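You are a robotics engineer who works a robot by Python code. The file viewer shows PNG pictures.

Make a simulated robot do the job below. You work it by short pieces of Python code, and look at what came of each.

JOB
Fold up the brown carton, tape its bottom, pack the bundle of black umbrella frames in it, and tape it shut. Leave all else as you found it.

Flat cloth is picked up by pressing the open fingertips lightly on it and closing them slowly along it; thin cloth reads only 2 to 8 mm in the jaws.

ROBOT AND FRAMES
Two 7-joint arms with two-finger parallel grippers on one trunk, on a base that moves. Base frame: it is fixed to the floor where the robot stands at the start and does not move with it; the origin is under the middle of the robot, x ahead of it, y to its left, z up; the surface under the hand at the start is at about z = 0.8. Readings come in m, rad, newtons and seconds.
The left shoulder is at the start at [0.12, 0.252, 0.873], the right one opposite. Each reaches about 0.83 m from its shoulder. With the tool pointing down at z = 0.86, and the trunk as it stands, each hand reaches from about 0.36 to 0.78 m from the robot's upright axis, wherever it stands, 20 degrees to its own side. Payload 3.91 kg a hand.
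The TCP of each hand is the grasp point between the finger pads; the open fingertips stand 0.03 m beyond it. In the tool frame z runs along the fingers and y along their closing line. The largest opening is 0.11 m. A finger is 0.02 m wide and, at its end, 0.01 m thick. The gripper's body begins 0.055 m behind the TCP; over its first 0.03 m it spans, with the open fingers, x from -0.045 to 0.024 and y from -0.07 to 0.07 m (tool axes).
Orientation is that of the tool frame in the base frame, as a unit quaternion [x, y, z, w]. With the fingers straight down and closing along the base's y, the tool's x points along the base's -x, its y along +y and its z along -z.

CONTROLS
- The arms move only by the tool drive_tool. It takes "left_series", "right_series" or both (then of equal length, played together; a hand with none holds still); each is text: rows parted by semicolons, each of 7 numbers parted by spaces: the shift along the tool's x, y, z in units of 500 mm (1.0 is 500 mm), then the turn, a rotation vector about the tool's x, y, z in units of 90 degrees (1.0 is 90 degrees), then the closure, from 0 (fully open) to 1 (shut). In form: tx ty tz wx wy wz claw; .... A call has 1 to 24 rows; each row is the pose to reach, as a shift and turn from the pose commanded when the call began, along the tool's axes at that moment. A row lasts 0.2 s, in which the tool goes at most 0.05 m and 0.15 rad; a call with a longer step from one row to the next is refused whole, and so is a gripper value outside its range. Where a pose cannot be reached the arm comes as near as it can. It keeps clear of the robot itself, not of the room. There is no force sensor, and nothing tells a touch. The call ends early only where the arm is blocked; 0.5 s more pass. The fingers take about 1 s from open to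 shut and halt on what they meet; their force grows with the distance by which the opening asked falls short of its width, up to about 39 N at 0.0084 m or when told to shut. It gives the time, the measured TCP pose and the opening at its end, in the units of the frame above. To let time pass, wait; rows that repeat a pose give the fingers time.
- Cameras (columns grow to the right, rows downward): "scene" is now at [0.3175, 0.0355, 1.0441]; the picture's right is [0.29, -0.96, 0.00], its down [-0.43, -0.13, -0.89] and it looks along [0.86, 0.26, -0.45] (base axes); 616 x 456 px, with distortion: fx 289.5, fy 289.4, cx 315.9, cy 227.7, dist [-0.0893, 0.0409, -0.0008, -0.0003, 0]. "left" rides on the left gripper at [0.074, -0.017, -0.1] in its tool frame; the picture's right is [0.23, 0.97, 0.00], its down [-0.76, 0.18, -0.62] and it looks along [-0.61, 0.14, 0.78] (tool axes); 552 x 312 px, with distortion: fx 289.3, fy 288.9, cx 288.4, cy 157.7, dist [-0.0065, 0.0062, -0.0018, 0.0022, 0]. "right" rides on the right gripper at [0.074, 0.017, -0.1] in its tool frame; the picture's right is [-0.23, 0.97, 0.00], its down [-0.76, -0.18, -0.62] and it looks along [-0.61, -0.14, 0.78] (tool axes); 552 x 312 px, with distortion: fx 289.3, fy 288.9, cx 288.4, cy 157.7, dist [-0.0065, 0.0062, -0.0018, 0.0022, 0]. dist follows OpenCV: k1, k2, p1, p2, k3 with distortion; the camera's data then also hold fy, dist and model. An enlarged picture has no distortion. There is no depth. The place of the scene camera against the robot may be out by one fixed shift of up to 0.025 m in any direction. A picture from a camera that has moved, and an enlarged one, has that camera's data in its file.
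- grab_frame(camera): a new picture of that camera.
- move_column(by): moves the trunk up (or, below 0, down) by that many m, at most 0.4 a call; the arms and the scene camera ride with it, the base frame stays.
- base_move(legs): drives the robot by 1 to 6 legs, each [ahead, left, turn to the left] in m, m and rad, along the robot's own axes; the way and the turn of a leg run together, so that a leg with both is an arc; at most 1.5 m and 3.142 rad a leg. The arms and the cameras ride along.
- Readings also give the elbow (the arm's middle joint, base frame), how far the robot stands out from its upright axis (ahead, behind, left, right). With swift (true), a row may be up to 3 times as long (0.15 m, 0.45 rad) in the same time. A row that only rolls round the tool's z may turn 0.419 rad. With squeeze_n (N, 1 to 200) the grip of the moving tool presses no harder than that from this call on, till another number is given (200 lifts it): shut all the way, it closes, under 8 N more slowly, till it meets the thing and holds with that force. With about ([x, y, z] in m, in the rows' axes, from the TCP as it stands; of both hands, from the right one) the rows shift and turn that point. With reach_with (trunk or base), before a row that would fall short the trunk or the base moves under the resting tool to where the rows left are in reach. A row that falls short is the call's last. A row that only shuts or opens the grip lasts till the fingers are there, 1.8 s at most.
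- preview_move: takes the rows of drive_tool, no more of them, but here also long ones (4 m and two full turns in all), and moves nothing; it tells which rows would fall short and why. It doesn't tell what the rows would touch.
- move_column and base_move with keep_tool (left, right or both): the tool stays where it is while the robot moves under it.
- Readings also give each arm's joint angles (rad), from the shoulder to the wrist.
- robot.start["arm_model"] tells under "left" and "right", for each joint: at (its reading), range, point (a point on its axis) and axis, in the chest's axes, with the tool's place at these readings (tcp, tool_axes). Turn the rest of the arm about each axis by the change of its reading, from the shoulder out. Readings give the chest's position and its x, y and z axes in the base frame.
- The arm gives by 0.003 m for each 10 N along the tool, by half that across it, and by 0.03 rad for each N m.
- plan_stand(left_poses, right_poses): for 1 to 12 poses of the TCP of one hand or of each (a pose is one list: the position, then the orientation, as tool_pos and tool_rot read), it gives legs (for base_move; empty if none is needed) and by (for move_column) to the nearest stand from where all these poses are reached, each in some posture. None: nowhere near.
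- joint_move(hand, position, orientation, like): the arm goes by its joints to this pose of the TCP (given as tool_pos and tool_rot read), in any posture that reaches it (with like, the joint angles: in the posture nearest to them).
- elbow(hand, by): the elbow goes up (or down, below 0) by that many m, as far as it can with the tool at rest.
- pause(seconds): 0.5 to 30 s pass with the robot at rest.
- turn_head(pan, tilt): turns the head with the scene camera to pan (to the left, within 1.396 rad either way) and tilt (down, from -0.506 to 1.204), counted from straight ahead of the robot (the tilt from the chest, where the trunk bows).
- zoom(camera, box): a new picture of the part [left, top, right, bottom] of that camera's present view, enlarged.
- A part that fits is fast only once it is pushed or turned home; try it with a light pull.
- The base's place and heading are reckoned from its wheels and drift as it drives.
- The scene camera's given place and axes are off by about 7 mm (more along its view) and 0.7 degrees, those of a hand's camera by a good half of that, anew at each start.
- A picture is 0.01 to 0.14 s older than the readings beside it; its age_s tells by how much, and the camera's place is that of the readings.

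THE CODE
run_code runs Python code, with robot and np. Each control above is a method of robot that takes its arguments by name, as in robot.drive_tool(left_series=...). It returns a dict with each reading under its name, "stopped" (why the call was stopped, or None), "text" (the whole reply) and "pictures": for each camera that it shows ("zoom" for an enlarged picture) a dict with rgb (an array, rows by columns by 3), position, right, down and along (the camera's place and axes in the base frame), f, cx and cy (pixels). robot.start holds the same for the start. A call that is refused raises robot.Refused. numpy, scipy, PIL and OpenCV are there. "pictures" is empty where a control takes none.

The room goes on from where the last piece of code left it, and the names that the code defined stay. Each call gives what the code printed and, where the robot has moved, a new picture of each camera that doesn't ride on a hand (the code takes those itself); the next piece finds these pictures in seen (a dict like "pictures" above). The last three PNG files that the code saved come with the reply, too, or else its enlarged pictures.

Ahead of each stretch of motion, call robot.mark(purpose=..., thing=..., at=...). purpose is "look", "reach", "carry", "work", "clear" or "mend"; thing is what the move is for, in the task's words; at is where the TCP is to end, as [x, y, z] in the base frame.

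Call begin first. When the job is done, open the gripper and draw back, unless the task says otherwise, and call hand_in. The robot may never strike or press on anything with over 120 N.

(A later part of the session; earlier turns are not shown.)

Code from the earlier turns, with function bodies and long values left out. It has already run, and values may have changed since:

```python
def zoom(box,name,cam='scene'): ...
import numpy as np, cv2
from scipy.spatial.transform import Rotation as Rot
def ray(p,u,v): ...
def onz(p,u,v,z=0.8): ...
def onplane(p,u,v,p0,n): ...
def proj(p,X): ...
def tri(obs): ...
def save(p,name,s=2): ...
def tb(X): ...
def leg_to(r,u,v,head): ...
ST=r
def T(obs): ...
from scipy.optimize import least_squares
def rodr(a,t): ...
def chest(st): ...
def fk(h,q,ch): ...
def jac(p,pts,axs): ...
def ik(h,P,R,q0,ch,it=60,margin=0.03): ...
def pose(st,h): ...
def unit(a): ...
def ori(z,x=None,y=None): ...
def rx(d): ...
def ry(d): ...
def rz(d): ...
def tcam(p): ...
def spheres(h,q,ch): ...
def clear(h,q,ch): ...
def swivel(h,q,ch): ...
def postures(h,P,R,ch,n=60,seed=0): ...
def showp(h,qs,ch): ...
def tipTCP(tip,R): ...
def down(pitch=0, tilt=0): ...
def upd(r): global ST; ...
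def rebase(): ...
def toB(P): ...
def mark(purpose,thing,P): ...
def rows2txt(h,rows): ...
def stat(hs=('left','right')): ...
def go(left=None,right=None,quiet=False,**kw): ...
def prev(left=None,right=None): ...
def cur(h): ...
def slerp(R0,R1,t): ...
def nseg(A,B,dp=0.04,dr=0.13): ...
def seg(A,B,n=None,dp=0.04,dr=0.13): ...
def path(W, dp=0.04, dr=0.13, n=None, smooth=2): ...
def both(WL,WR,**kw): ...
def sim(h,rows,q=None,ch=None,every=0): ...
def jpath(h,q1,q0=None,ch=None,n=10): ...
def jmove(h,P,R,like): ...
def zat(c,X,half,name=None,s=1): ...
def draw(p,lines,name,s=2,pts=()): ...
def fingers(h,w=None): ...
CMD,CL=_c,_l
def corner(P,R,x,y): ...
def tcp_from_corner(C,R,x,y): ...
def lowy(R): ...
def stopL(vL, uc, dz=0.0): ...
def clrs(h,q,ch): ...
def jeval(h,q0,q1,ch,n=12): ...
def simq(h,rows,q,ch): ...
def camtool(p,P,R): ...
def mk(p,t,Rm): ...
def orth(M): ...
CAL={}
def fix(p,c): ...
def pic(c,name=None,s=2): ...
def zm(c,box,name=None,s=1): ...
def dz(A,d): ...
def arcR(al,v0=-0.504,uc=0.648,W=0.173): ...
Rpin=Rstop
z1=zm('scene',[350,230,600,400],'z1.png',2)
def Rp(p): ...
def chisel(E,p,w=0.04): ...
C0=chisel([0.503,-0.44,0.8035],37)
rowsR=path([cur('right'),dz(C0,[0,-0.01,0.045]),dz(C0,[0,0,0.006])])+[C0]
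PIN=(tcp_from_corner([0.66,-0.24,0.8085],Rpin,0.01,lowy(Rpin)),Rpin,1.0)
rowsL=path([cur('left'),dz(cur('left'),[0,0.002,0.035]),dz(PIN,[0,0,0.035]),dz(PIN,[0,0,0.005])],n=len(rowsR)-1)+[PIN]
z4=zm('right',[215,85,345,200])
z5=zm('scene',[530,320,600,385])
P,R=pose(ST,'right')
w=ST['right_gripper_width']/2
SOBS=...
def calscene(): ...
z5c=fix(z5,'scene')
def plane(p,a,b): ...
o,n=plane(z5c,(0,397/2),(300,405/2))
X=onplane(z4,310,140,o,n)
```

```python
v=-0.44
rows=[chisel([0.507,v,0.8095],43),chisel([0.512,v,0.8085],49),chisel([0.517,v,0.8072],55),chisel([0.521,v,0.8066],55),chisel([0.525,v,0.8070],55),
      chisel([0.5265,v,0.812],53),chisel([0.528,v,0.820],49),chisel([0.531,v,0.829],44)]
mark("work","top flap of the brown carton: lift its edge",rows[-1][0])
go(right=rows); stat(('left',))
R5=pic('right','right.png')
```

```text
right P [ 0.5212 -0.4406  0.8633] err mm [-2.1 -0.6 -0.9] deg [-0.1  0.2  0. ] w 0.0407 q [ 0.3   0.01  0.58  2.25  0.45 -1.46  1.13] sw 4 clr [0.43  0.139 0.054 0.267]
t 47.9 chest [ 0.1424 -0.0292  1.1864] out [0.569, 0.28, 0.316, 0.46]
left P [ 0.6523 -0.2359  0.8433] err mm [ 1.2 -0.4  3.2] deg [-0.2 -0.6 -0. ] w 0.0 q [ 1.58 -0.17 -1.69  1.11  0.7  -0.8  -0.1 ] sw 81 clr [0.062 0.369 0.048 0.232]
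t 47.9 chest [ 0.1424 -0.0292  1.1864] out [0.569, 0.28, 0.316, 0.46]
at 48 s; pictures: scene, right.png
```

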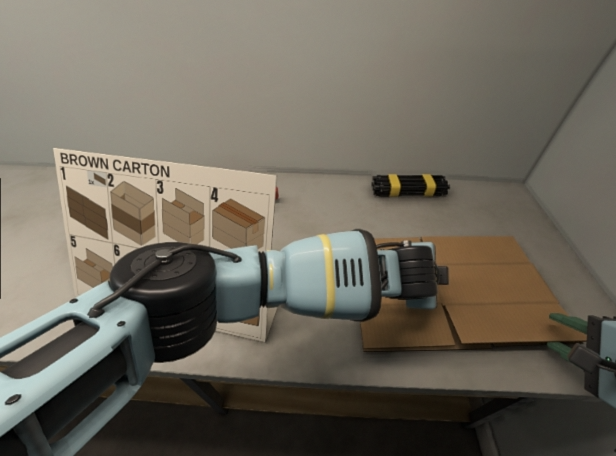

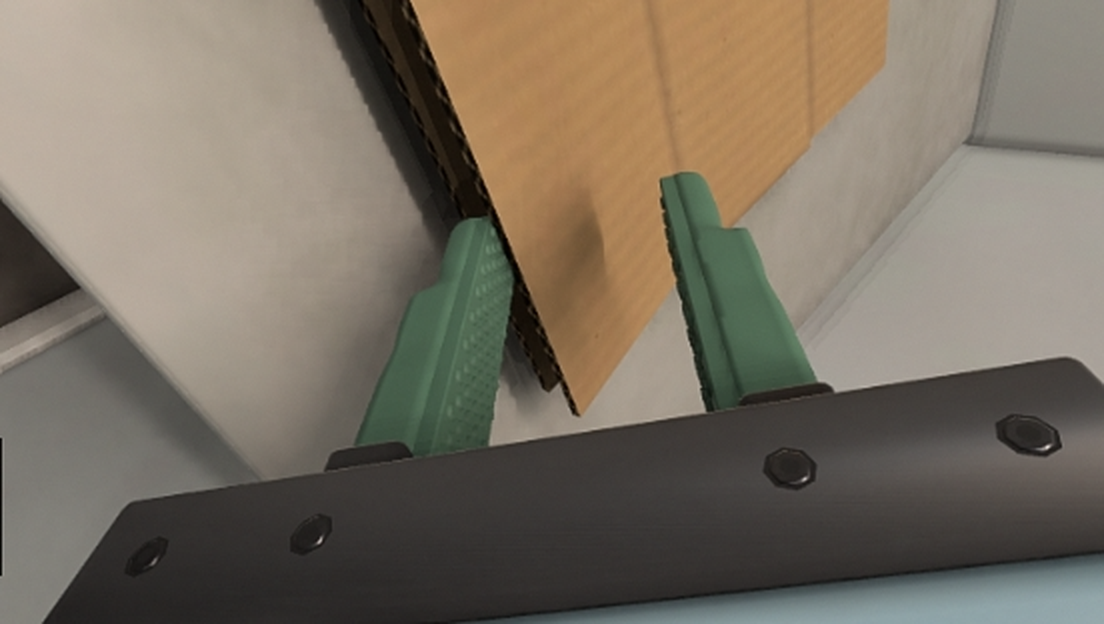

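```python
z4=zm('right',[190,60,345,220],'z1.png',2)
hg=np.array([0.611,v,0.811])
def onflap(phi,s,p,w=0.04): 
    a=np.radians(phi); return chisel(hg+s*np.array([-np.cos(a),0,np.sin(a)]),p,w)
rows=[onflap(17,0.080,39),onflap(22,0.078,35),onflap(27,0.074,33),onflap(30,0.066,32,0.035),onflap(31,0.054,32,0.03),onflap(32,0.042,32,0.025)]
mark("reach","top flap of the brown carton",rows[-1][0])
go(right=rows); stat(('left',))
R5=pic('right','right.png')
```

```text
right P [ 0.5545 -0.4413  0.8587] err mm [-2.  -1.3 -1.1] deg [-0.1  0.5 -0.2] w 0.0254 q [ 0.31 -0.05  0.58  2.15  0.53 -1.19  1.02] sw 0 clr [0.425 0.139 0.029 0.352]
t 49.5 chest [ 0.1426 -0.0298  1.1865] out [0.571, 0.28, 0.315, 0.461]
left P [ 0.6534 -0.2326  0.8429] err mm [2.2 2.8 2.8] deg [ 0.1 -0.9  0.5] w 0.0 q [ 1.58 -0.17 -1.69  1.11  0.69 -0.81 -0.1 ] sw 81 clr [0.062 0.368 0.048 0.232]
t 49.5 chest [ 0.1426 -0.0298  1.1865] out [0.571, 0.28, 0.315, 0.461]
at 49 s; pictures: scene, z1.png, right.png
```

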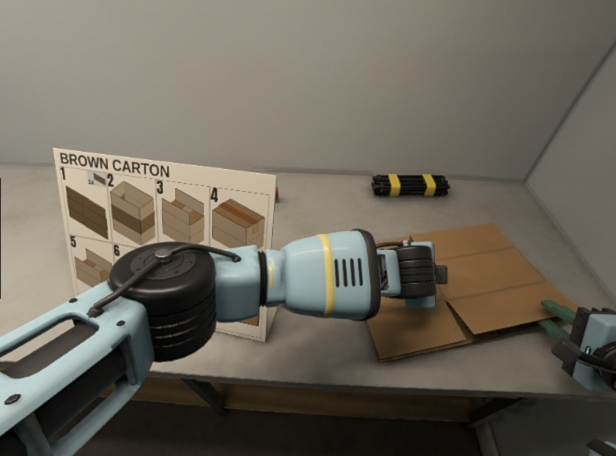

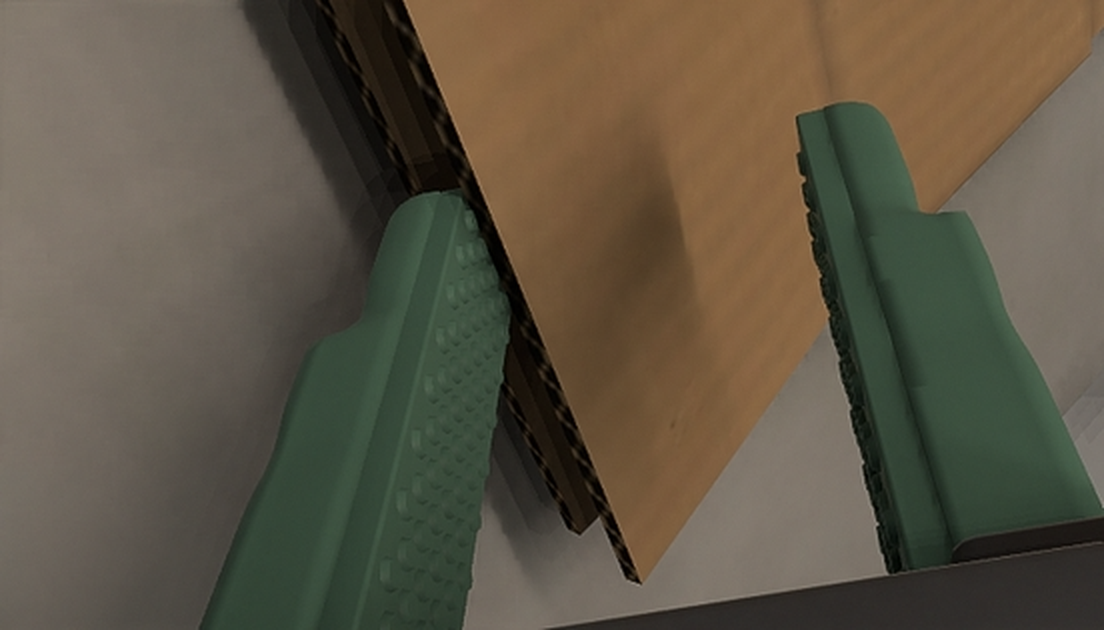

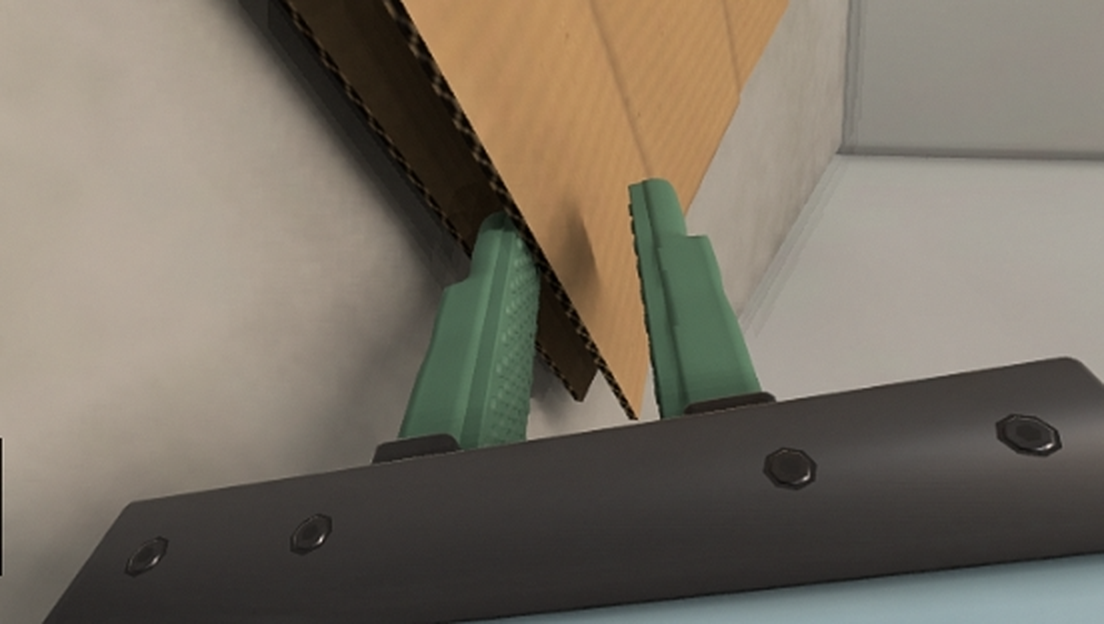

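```python
z4=zm('right',[130,0,440,220],'z1.png',2)
z5=zm('scene',[430,215,600,370],'z2.png',2)
```

```text
at 49 s; pictures: z1.png, z2.png
```

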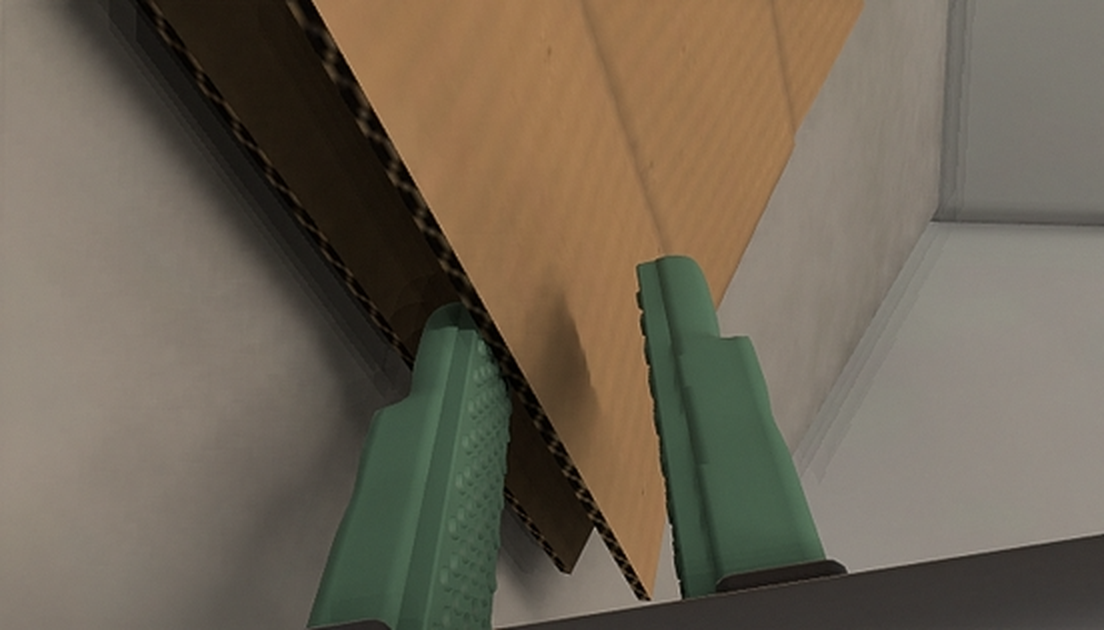

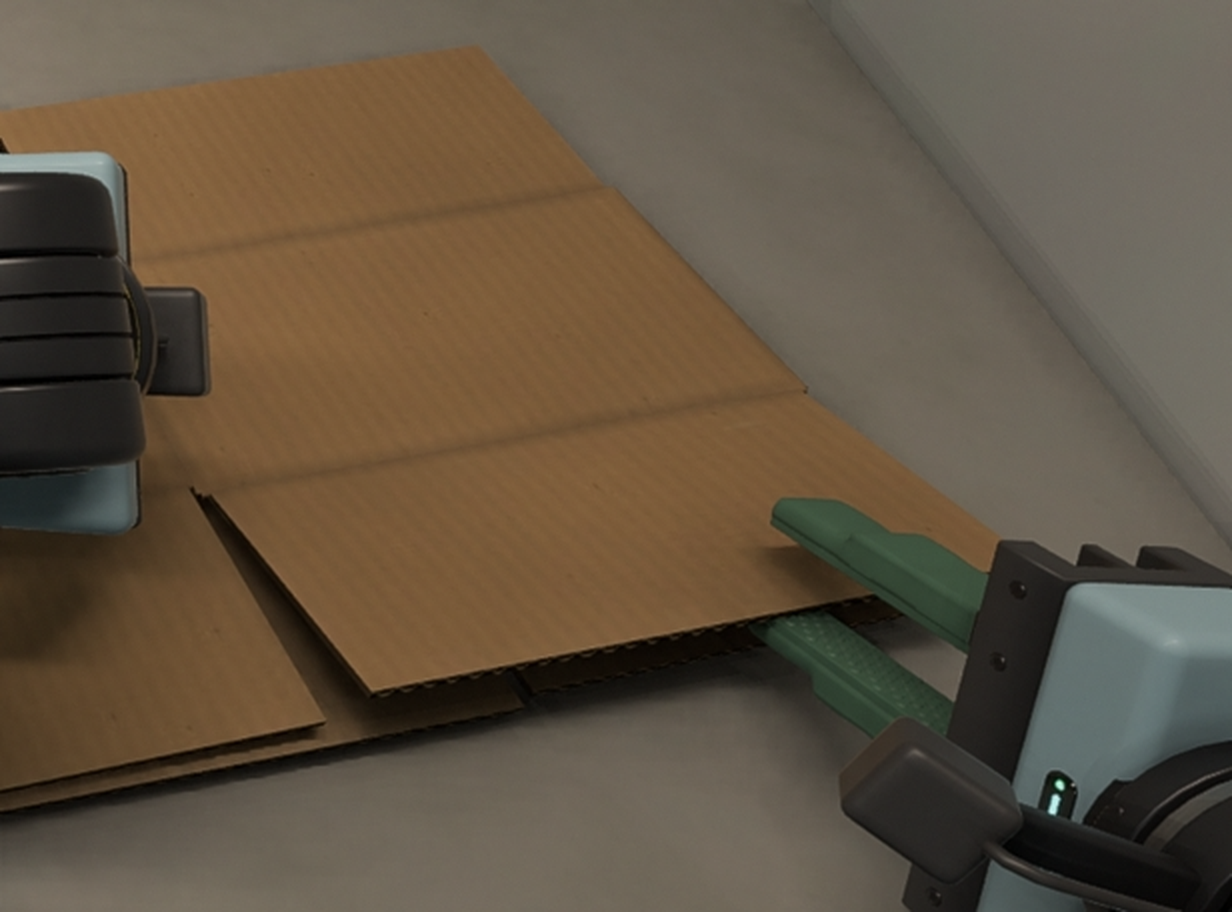

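```python
YAW=12.0
def chis(E,p,w,yaw=YAW):
    R=rz(yaw)@Rp(p); return (np.array(E)-R@np.array([0,-w/2,0.03]),R,1-w/0.11)
P,R=pose(ST,'right'); E0=P+R@[0,-0.0127,0.03]; print(E0)
nn=rz(YAW)@np.array([1.,0,0]); edge0=E0-0.005*R[:,2]; hg=edge0+0.0813*nn; hg[2]=0.811; print(edge0,hg)
def onarc(phi,p,w=0.025,yaw=YAW,ins=0.005):
    a=np.radians(phi); e=hg-0.085*np.cos(a)*nn+[0,0,0.085*np.sin(a)]; Rr=rz(yaw)@Rp(p)
    return chis(e+ins*Rr[:,2],p,w,yaw)
rows=[onarc(23,34,yaw=3),onarc(30,37,yaw=7),onarc(38,41,yaw=11,ins=0.006),onarc(46,46,ins=0.007),onarc(54,51,ins=0.008)]
mark("work","top flap of the brown carton: bend it up",rows[-1][0])
go(right=rows); stat(('left',))
R5=pic('right','right.png')
```

```text
[ 0.573  -0.4414  0.8319]
[ 0.5688 -0.4414  0.8346] [ 0.6483 -0.4245  0.811 ]
right P [ 0.5943 -0.4375  0.9038] err mm [-1.1 -1.8 -0.9] deg [-0.3  0.1  0. ] w 0.0256 q [ 0.58  0.24  0.42  2.04  0.52 -1.7   1.16] sw 8 clr [0.423 0.118 0.104 0.312]
t 50.8 chest [ 0.1427 -0.0298  1.1865] out [0.571, 0.28, 0.315, 0.48]
left P [ 0.6535 -0.2331  0.8433] err mm [2.3 2.3 3.2] deg [ 0.1 -0.9  0.4] w 0.0 q [ 1.58 -0.17 -1.69  1.11  0.69 -0.81 -0.1 ] sw 81 clr [0.062 0.368 0.048 0.232]
t 50.8 chest [ 0.1427 -0.0298  1.1865] out [0.571, 0.28, 0.315, 0.48]
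at 51 s; pictures: scene, right.png
```

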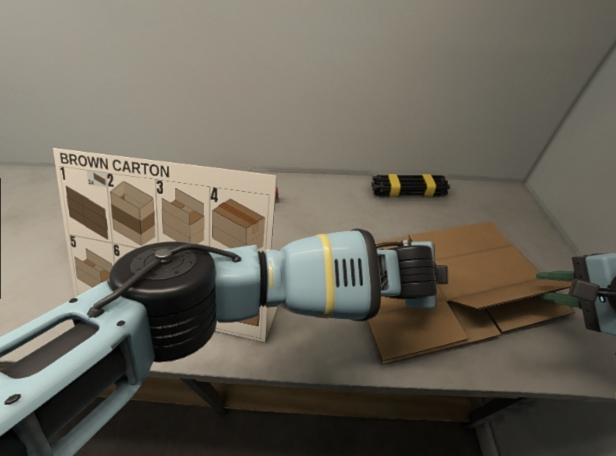

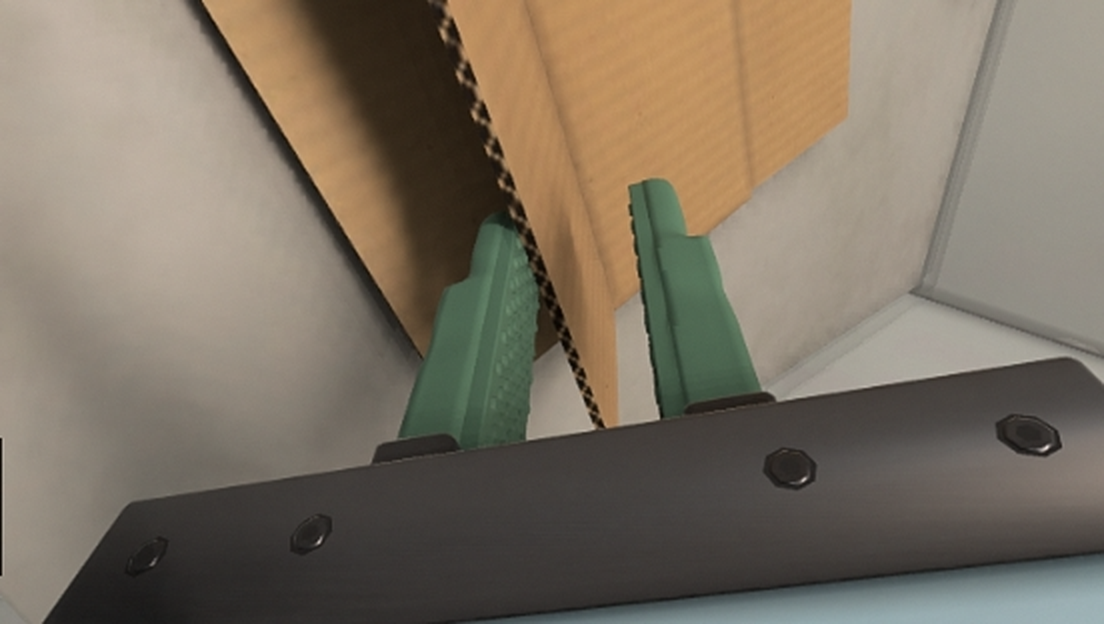

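```python
rows=[onarc(45,46,0.035,ins=0.008),onarc(35,40,0.045,ins=0.008),onarc(25,35,0.055,ins=0.008),onarc(19,33,0.06,ins=0.008)]
mark("reach","top flap of the brown carton",rows[-1][0])
go(right=rows)
R5=pic('right','right.png'); z5=zm('scene',[430,215,600,370],'z2.png',2)
```

```text
right P [ 0.5689 -0.4424  0.8751] err mm [ 1.3 -0.7 -0.7] deg [ 0.  -0.1 -0. ] w 0.0603 q [ 0.36  0.09  0.59  2.08  0.74 -1.31  0.92] sw 6 clr [0.445 0.104 0.046 0.431]
t 52.1 chest [ 0.1425 -0.0296  1.1866] out [0.569, 0.28, 0.316, 0.501]
at 52 s; pictures: scene, right.png, z2.png
```

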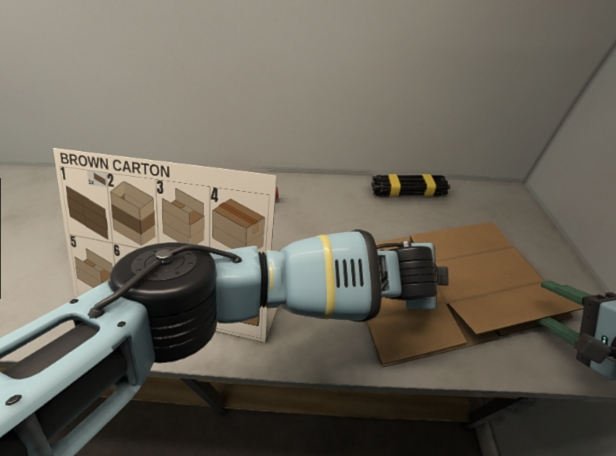

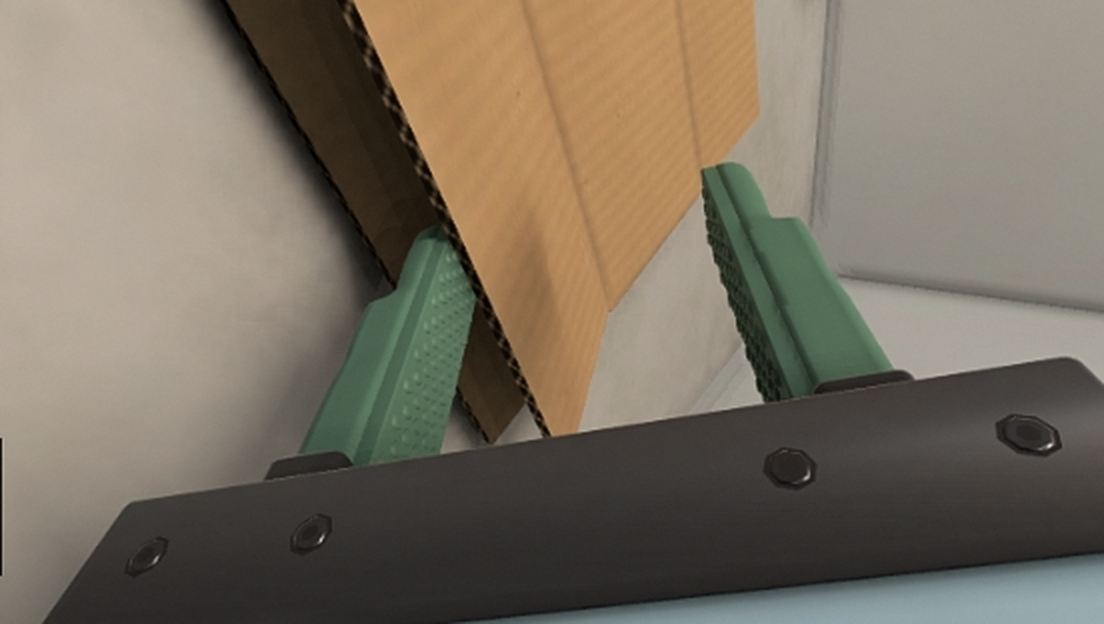

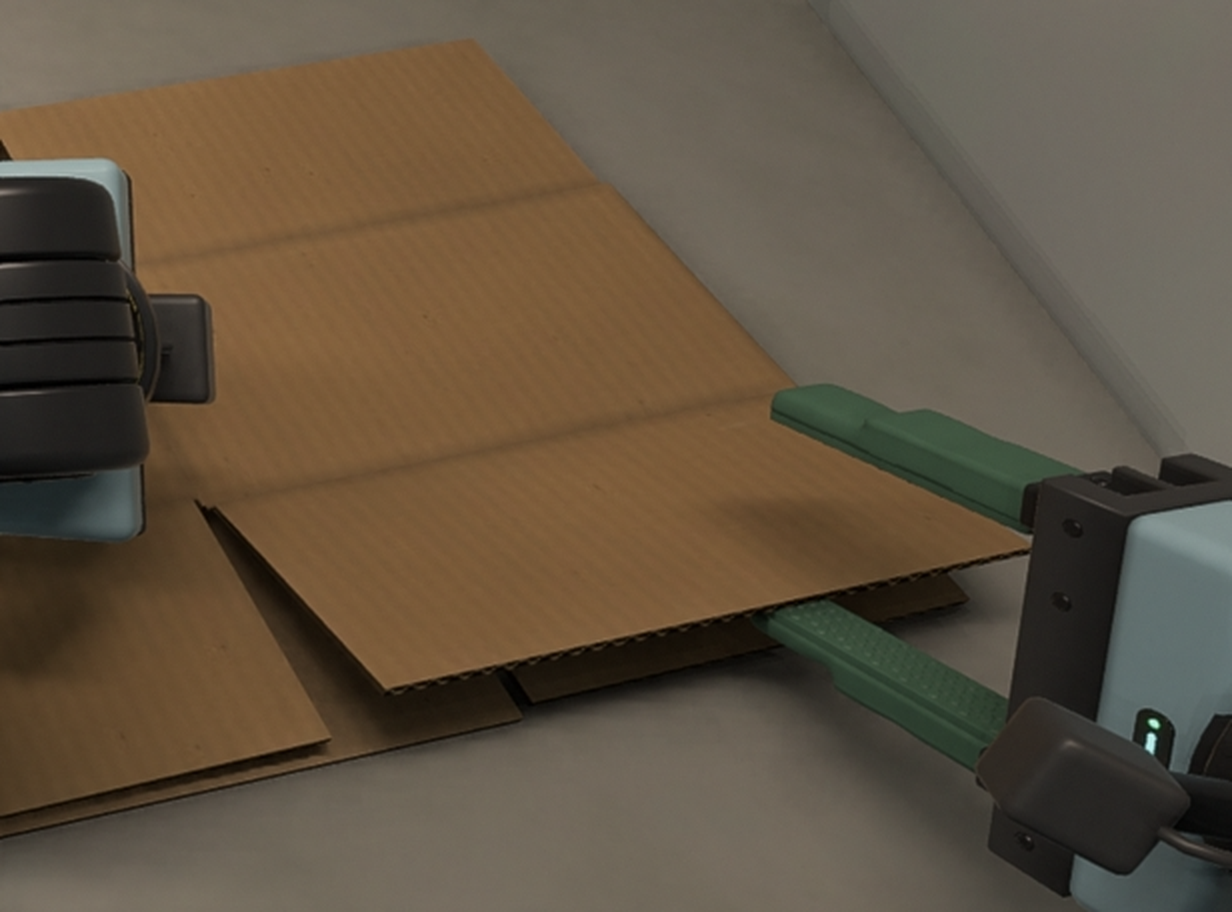

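```python
def atS(s,z,p,w): 
    E=hg-s*nn; E[2]=z; return chis(E,p,w)
rows=[atS(0.074,0.830,27,0.07),atS(0.075,0.828,21,0.08),atS(0.075,0.8265,16,0.085)]
sim('right',rows)
go(right=rows)
z4=zm('right',[130,20,400,230],'z1.png',2)
```

```text
right n 3 worst clr [0.448 0.098 0.018 0.4  ] maxerr 0.0000 end q [ 0.27 -0.    0.67  2.03  1.06 -1.06  0.63] sw 5
right P [ 0.557  -0.4442  0.8751] err mm [-1.2 -0.6 -0.5] deg [-0.2  0.1  0.2] w 0.0848 q [ 0.27  0.    0.67  2.03  1.06 -1.06  0.63] sw 6 clr [0.457 0.098 0.018 0.404]
t 53.1 chest [ 0.1424 -0.0296  1.1865] out [0.569, 0.28, 0.316, 0.51]
at 53 s; pictures: scene, z1.png
```

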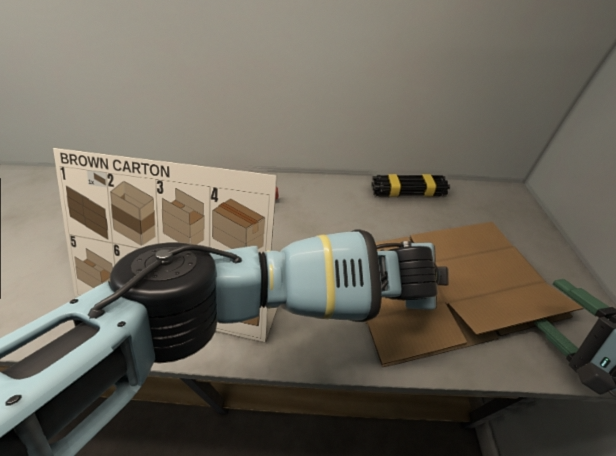

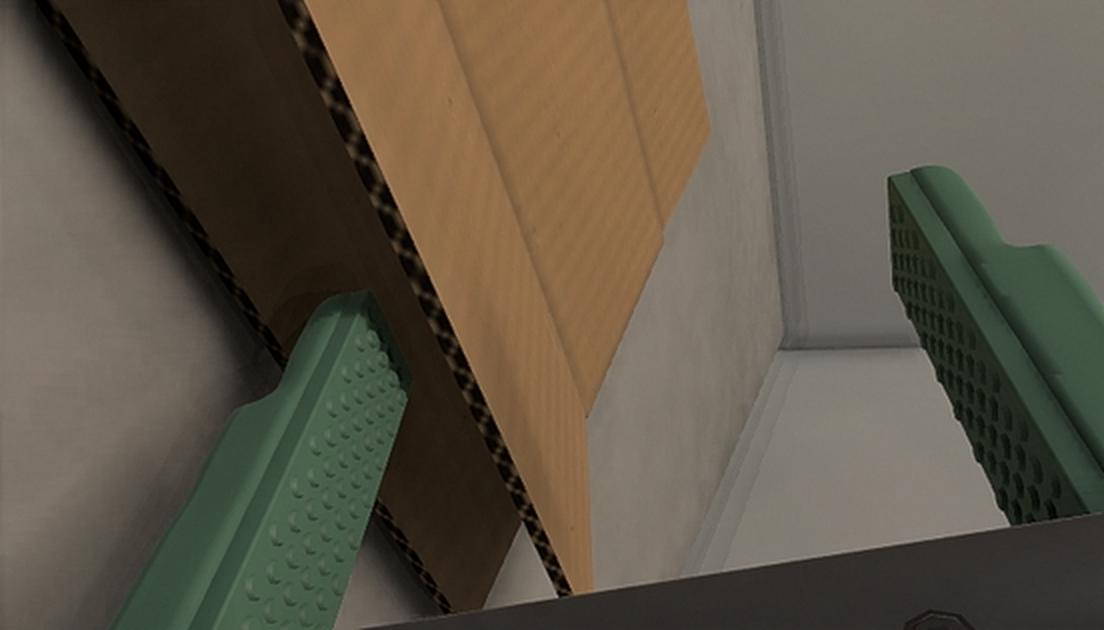

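```python
z5=zm('scene',[430,215,600,370])
print('crease R',tri([(z4,588/2,417/2),(z5,807/2,388/2)]), onz(z5,208/2,508/2,0.814),onz(z5,611/2,183/2,0.814))
tt=rz(YAW)@np.array([0,1.,0])
def atS(s,z,p,w,sh=0.035): 
    E=hg-s*nn-sh*tt; E[2]=z; return chis(E,p,w)
rows=[atS(0.068,0.825,16,0.085,0.02),atS(0.055,0.8225,17,0.085),atS(0.040,0.8205,18,0.085),atS(0.037,0.825,23,0.07),atS(0.036,0.829,28,0.055),atS(0.035,0.832,32,0.04),atS(0.035,0.834,33,0.025),atS(0.035,0.835,33,0.012)]
G=atS(0.035,0.8335,33,0.003); G=(G[0],G[1],1.0)
rows+=[G]
sim('right',rows)
mark("reach","top flap of the brown carton",G[0])
go(right=rows); stat(('left',))
R5=pic('right','right.png')
```

```text
crease R (array([ 0.6695, -0.5098,  0.8134]), [0.0006, 0.0006]) [ 0.6089 -0.2746  0.814 ] [ 0.7676 -0.4824  0.814 ]
right n 9 worst clr [0.46  0.069 0.016 0.446] maxerr 0.0001 end q [ 0.42  0.16  0.58  1.89  0.78 -1.23  0.86] sw 8
right P [ 0.5983 -0.471   0.852 ] err mm [0.8 0.  0.9] deg [-0.6 -0.5  0.2] w 0.003 q [ 0.42  0.16  0.58  1.9   0.78 -1.23  0.84] sw 8 clr [0.467 0.076 0.022 0.558]
t 55.2 chest [ 0.1427 -0.0295  1.1861] out [0.568, 0.28, 0.316, 0.53]
left P [ 0.6517 -0.2335  0.8421] err mm [0.5 1.9 2. ] deg [-0.  -0.4  0.1] w 0.0 q [ 1.58 -0.17 -1.69  1.11  0.7  -0.81 -0.1 ] sw 81 clr [0.062 0.37  0.047 0.232]
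t 55.2 chest [ 0.1427 -0.0295  1.1861] out [0.568, 0.28, 0.316, 0.53]
at 55 s; pictures: scene, right.png
```

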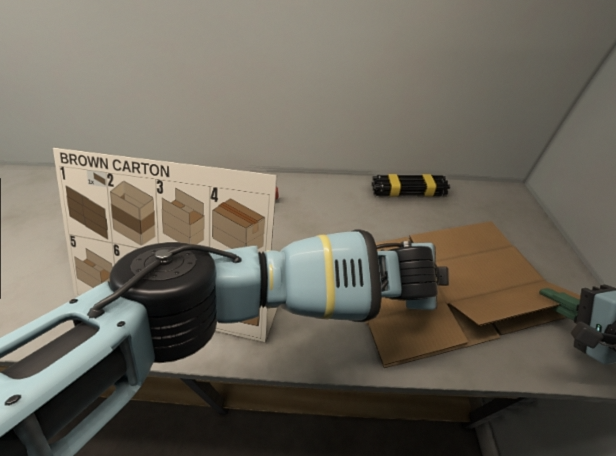

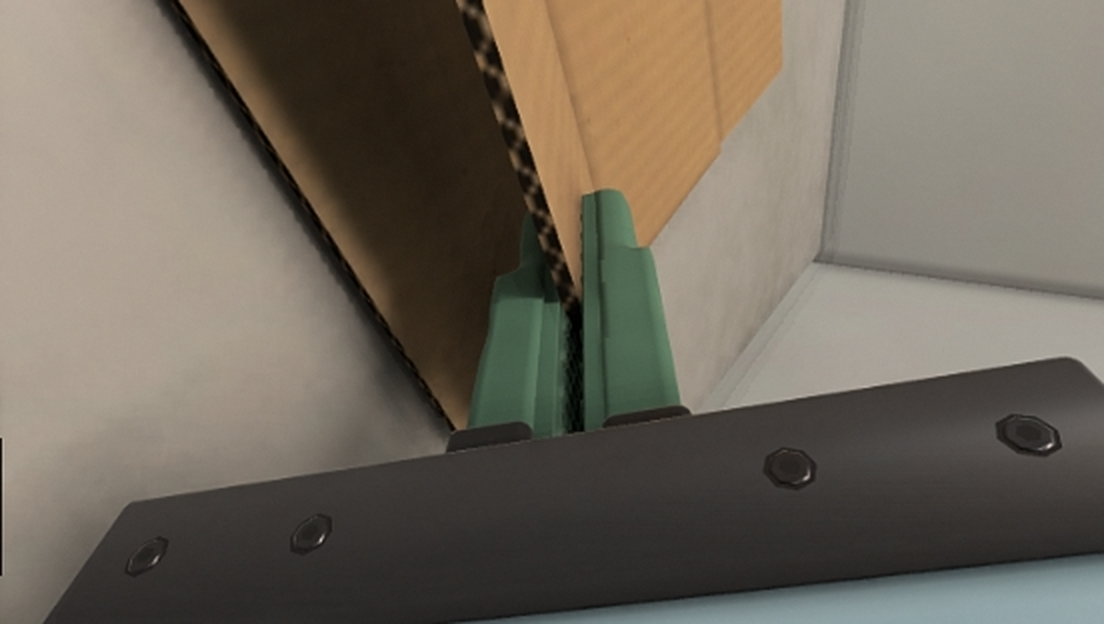

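```python
z5=zm('scene',[430,215,600,370],'z1.png',2)
Cn=np.array([0.6695,-0.5098,0.8125]); yaw0=14.4
def flapF(C,yaw,phi): return np.array(C,float), rz(yaw)@ry(phi)
o,Rf=flapF(Cn,yaw0,33); P,R=CMD['right']; GT=(Rf.T@(P-o),Rf.T@R); print(GT)
def hold(C,yaw,phi):
    o,Rf=flapF(C,yaw,phi); return (o+Rf@GT[0],Rf@GT[1],1.0)
H1=hold([0.64,-0.515,0.835],8,24); H2=hold([0.60,-0.52,0.875],0,8)
rowsL=path([cur('left'),dz(cur('left'),[0,0,0.045]),dz(stopL(-0.1,0.625),[-0.01,0,0.075]),stopL(-0.10,0.625,0.05)])
rowsR=[cur('right')]*2+path([cur('right'),H1,H2],dp=0.025,dr=0.1)
sim('left',rowsL); sim('right',rowsR); prev(left=rowsL,right=rowsR)
```

```text
(array([-0.0714,  0.0554, -0.0003]), array([[ 0.0351, -0.0004,  0.9994],
       [ 0.9991, -0.0228, -0.0351],
       [ 0.0228,  0.9997, -0.0004]]))
left n 6 worst clr [0.008 0.371 0.078 0.27 ] maxerr 0.0000 end q [ 1.66  0.35 -1.67  1.78  0.66 -0.94 -0.01] sw 85
right n 8 worst clr [0.454 0.076 0.014 0.264] maxerr 0.0000 end q [ 0.19 -0.14  0.72  2.11  1.09 -0.82  0.59] sw 2
every row is in reach
at 55 s; pictures: scene, z1.png
```

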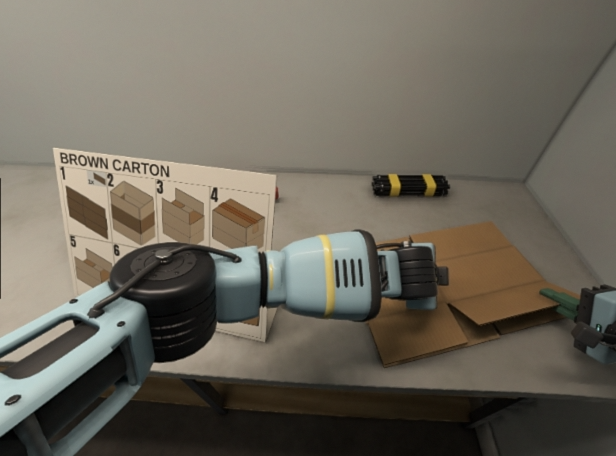

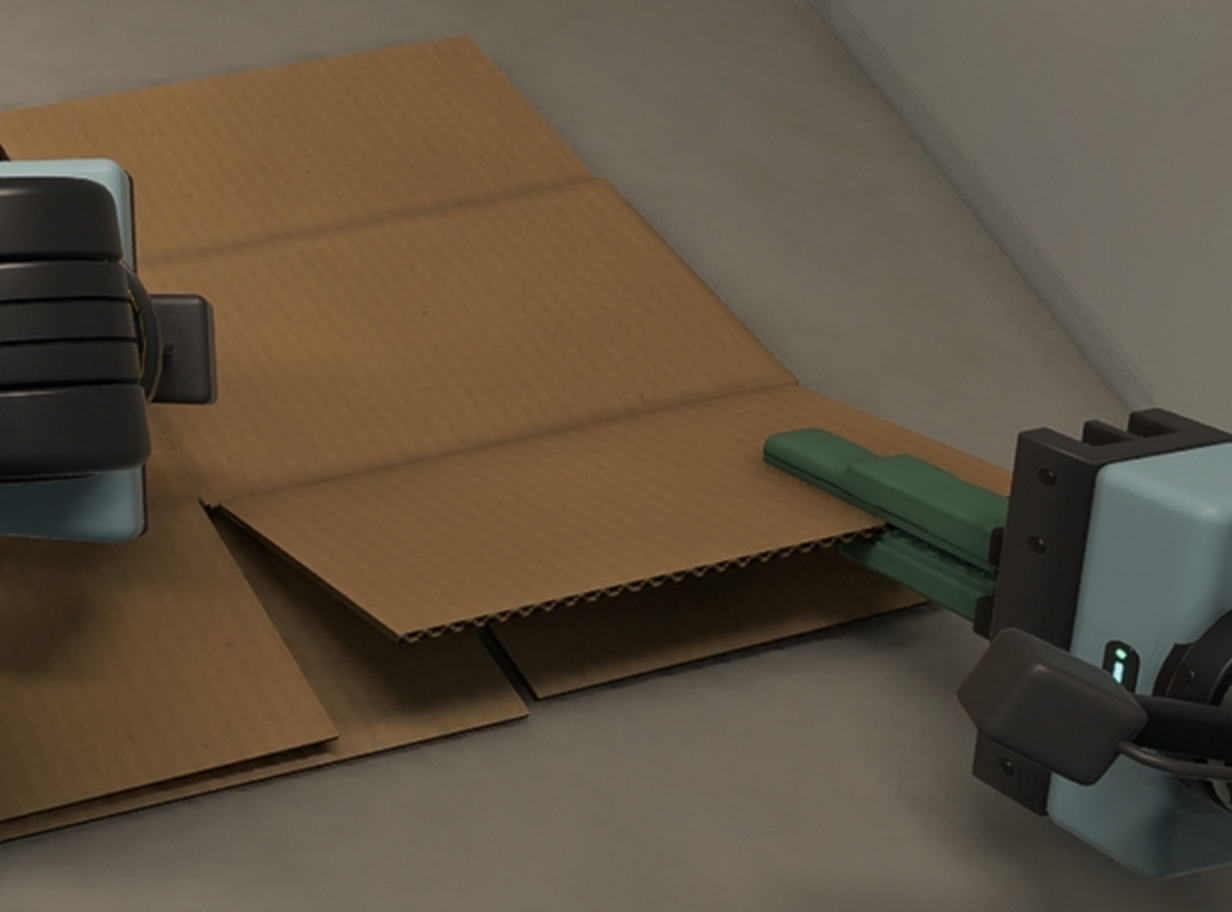

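```python
H1=hold([0.64,-0.52,0.835],8,24); H2=hold([0.595,-0.528,0.875],0,8)
rowsL=path([cur('left'),dz(cur('left'),[0,0,0.06]),stopL(-0.122,0.61,0.08)],dp=0.035)
rowsR=[cur('right')]*2+path([cur('right'),H1,H2],dp=0.025,dr=0.1)
sim('left',rowsL); sim('right',rowsR)
mark("work","brown carton: lift its top layer",H2[0])
go(left=rowsL,right=rowsR)
R5=pic('right','right.png'); L4=pic('left','left.png'); z5=zm('scene',[340,190,616,400],'z1.png',2)
```

```text
left n 6 worst clr [0.039 0.369 0.076 0.247] maxerr 0.0000 end q [ 1.7   0.3  -1.65  1.82  0.69 -1.02  0.03] sw 84
right n 8 worst clr [0.458 0.076 0.015 0.275] maxerr 0.0000 end q [ 0.19 -0.13  0.75  2.11  1.11 -0.83  0.58] sw 4
left P [ 0.6059 -0.099   0.9154] err mm [-0.2  0.6  0.3] deg [-0.1 -0.   0.2] w 0.0 q [ 1.7   0.3  -1.65  1.83  0.68 -1.02  0.04] sw 84 clr [0.04  0.415 0.119 0.686]
right P [ 0.5256 -0.474   0.885 ] err mm [ 1.3 -1.4  0.4] deg [-0.3 -0.   0. ] w 0.0029 q [ 0.16 -0.09  0.71  2.11  1.11 -0.79  0.62] sw 7 clr [0.466 0.112 0.017 0.314]
t 57.4 chest [ 0.1429 -0.0299  1.1866] out [0.522, 0.28, 0.377, 0.493]
at 57 s; pictures: scene, right.png, left.png, z1.png
```

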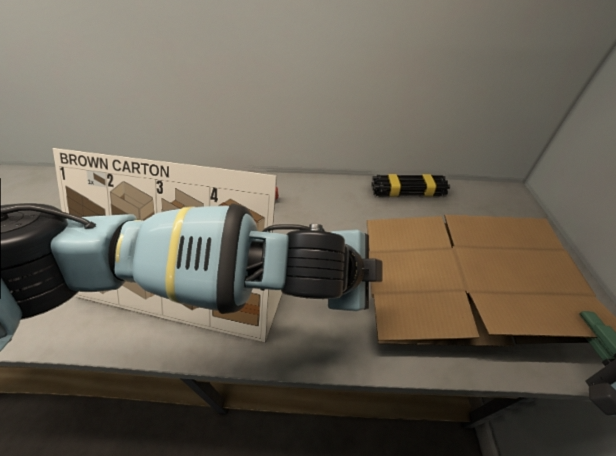

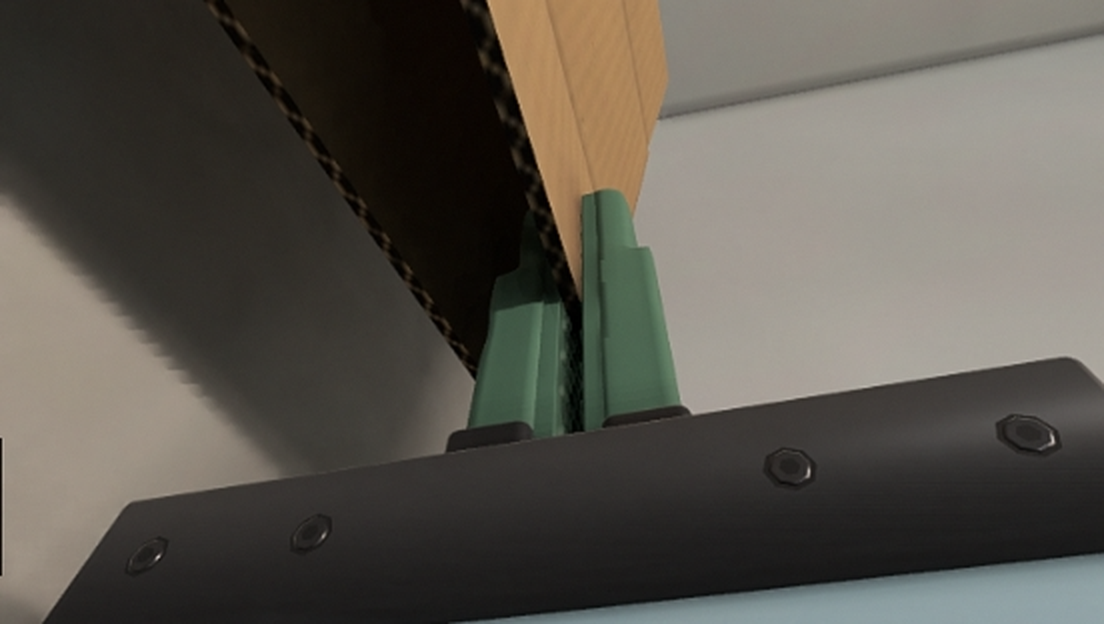

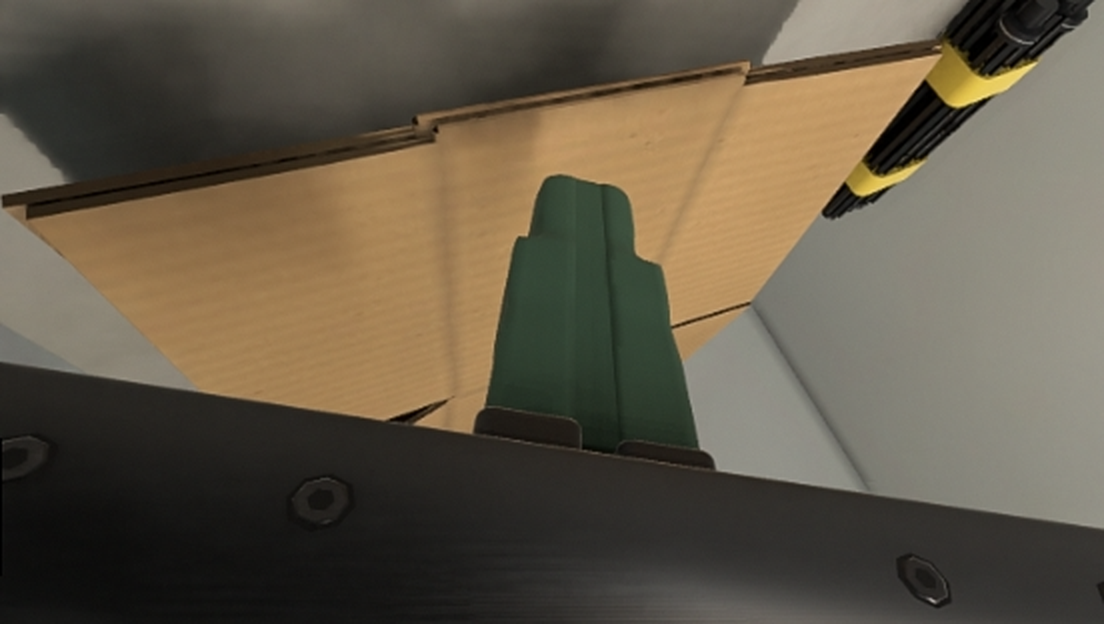

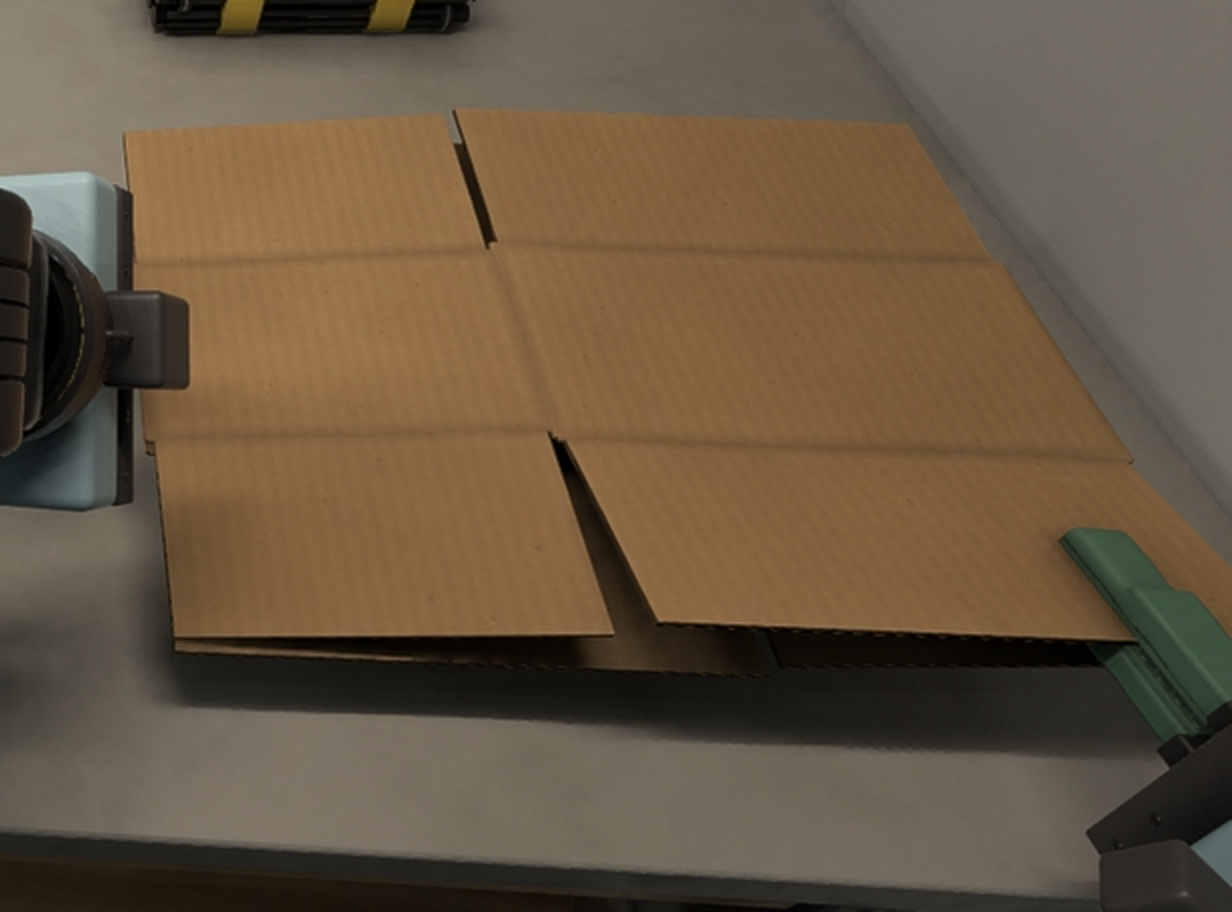

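```python
open('lib5.py','w').write('''
BL,BW,BH,BF=0.2415,0.1725,0.098,0.086
def tube(Bn,R,al):
    # Bn: crease point of corner B at the near end; R: columns n (axis, away), t (left), z (out of the top long panel)
    a=np.radians(al); n,t,z=R.T; d=np.cos(a)*t-np.sin(a)*z
    B=np.array(Bn,float); return dict(B=B,C=B-BL*t,A=B+BW*d,D=B+BW*d-BL*t,n=n,t=t,z=z,d=d)
def tubelines(T,fl=(0,0,0,0),fl2=(0,0,0,0)):
    L=[]; n=T['n']; cen=(T['A']+T['C'])/2
    for i,(a,b) in enumerate(['BC','AB','DA','CD']):
        a,b=T[a],T[b]; e=unit(b-a); o=np.cross(e,n); o=o*np.sign(o@((a+b)/2-cen)); L.append([a,b,b+BH*n,a+BH*n,a])
        a2,b2=a+0.003*e,b-0.003*e
        f=BF*(-np.cos(np.radians(fl[i]))*n+np.sin(np.radians(fl[i]))*o); L.append([a2,a2+f,b2+f,b2])
        f=BF*(np.cos(np.radians(fl2[i]))*n+np.sin(np.radians(fl2[i]))*o); L.append([a2+BH*n,a2+BH*n+f,b2+BH*n+f,b2+BH*n])
    return L
''')
exec(open('lib5.py').read())
for nme,ob in dict(A_near=[(z5,146/2,439/2),(L4,436/2,131/2)],A_flap=[(z5,174/2,638/2),(L4,27/2,217/2)],A_farflap=[(z5,124/2,132/2),(L4,940/2,54/2)],B_near=[(z5,553/2,432/2),(L4,452/2,398/2)],B_farflap=[(z5,447/2,114/2),(L4,750/2,302/2)]).items():
    print(nme,tri(ob))
P,R=pose(ST,'right'); Rf=R@GT[1].T; o=P-Rf@GT[0]; print('C from grip',o,Rf)
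for nme,uv in dict(C=(1133,460),Bn=(562,438),flapL=(659,622)).items(): print(nme,onplane(z5,uv[0]/2,uv[1]/2,o+0.0015*Rf[:,2],Rf[:,2]))
```

```text
A_near (array([ 0.6015, -0.1166,  0.8569]), [0.0011, 0.0011])
A_flap (array([ 0.5166, -0.1225,  0.8478]), [0.002, 0.002])
A_farflap (array([ 0.777 , -0.1186,  0.8743]), [0.0013, 0.0013])
B_near (array([ 0.6001, -0.2869,  0.8769]), [0.0005, 0.0005])
B_farflap (array([ 0.779 , -0.2834,  0.8941]), [0.0002, 0.0002])
C from grip [ 0.5963 -0.5295  0.8757] [[ 0.9903 -0.0002  0.1388]
 [-0.0006  1.      0.0053]
 [-0.1388 -0.0054  0.9903]]
C [ 0.5971 -0.5258  0.8771]
Bn [ 0.5974 -0.2903  0.8758]
flapL [ 0.5124 -0.2935  0.8877]
at 57 s; pictures: none, as the robot has not moved
```

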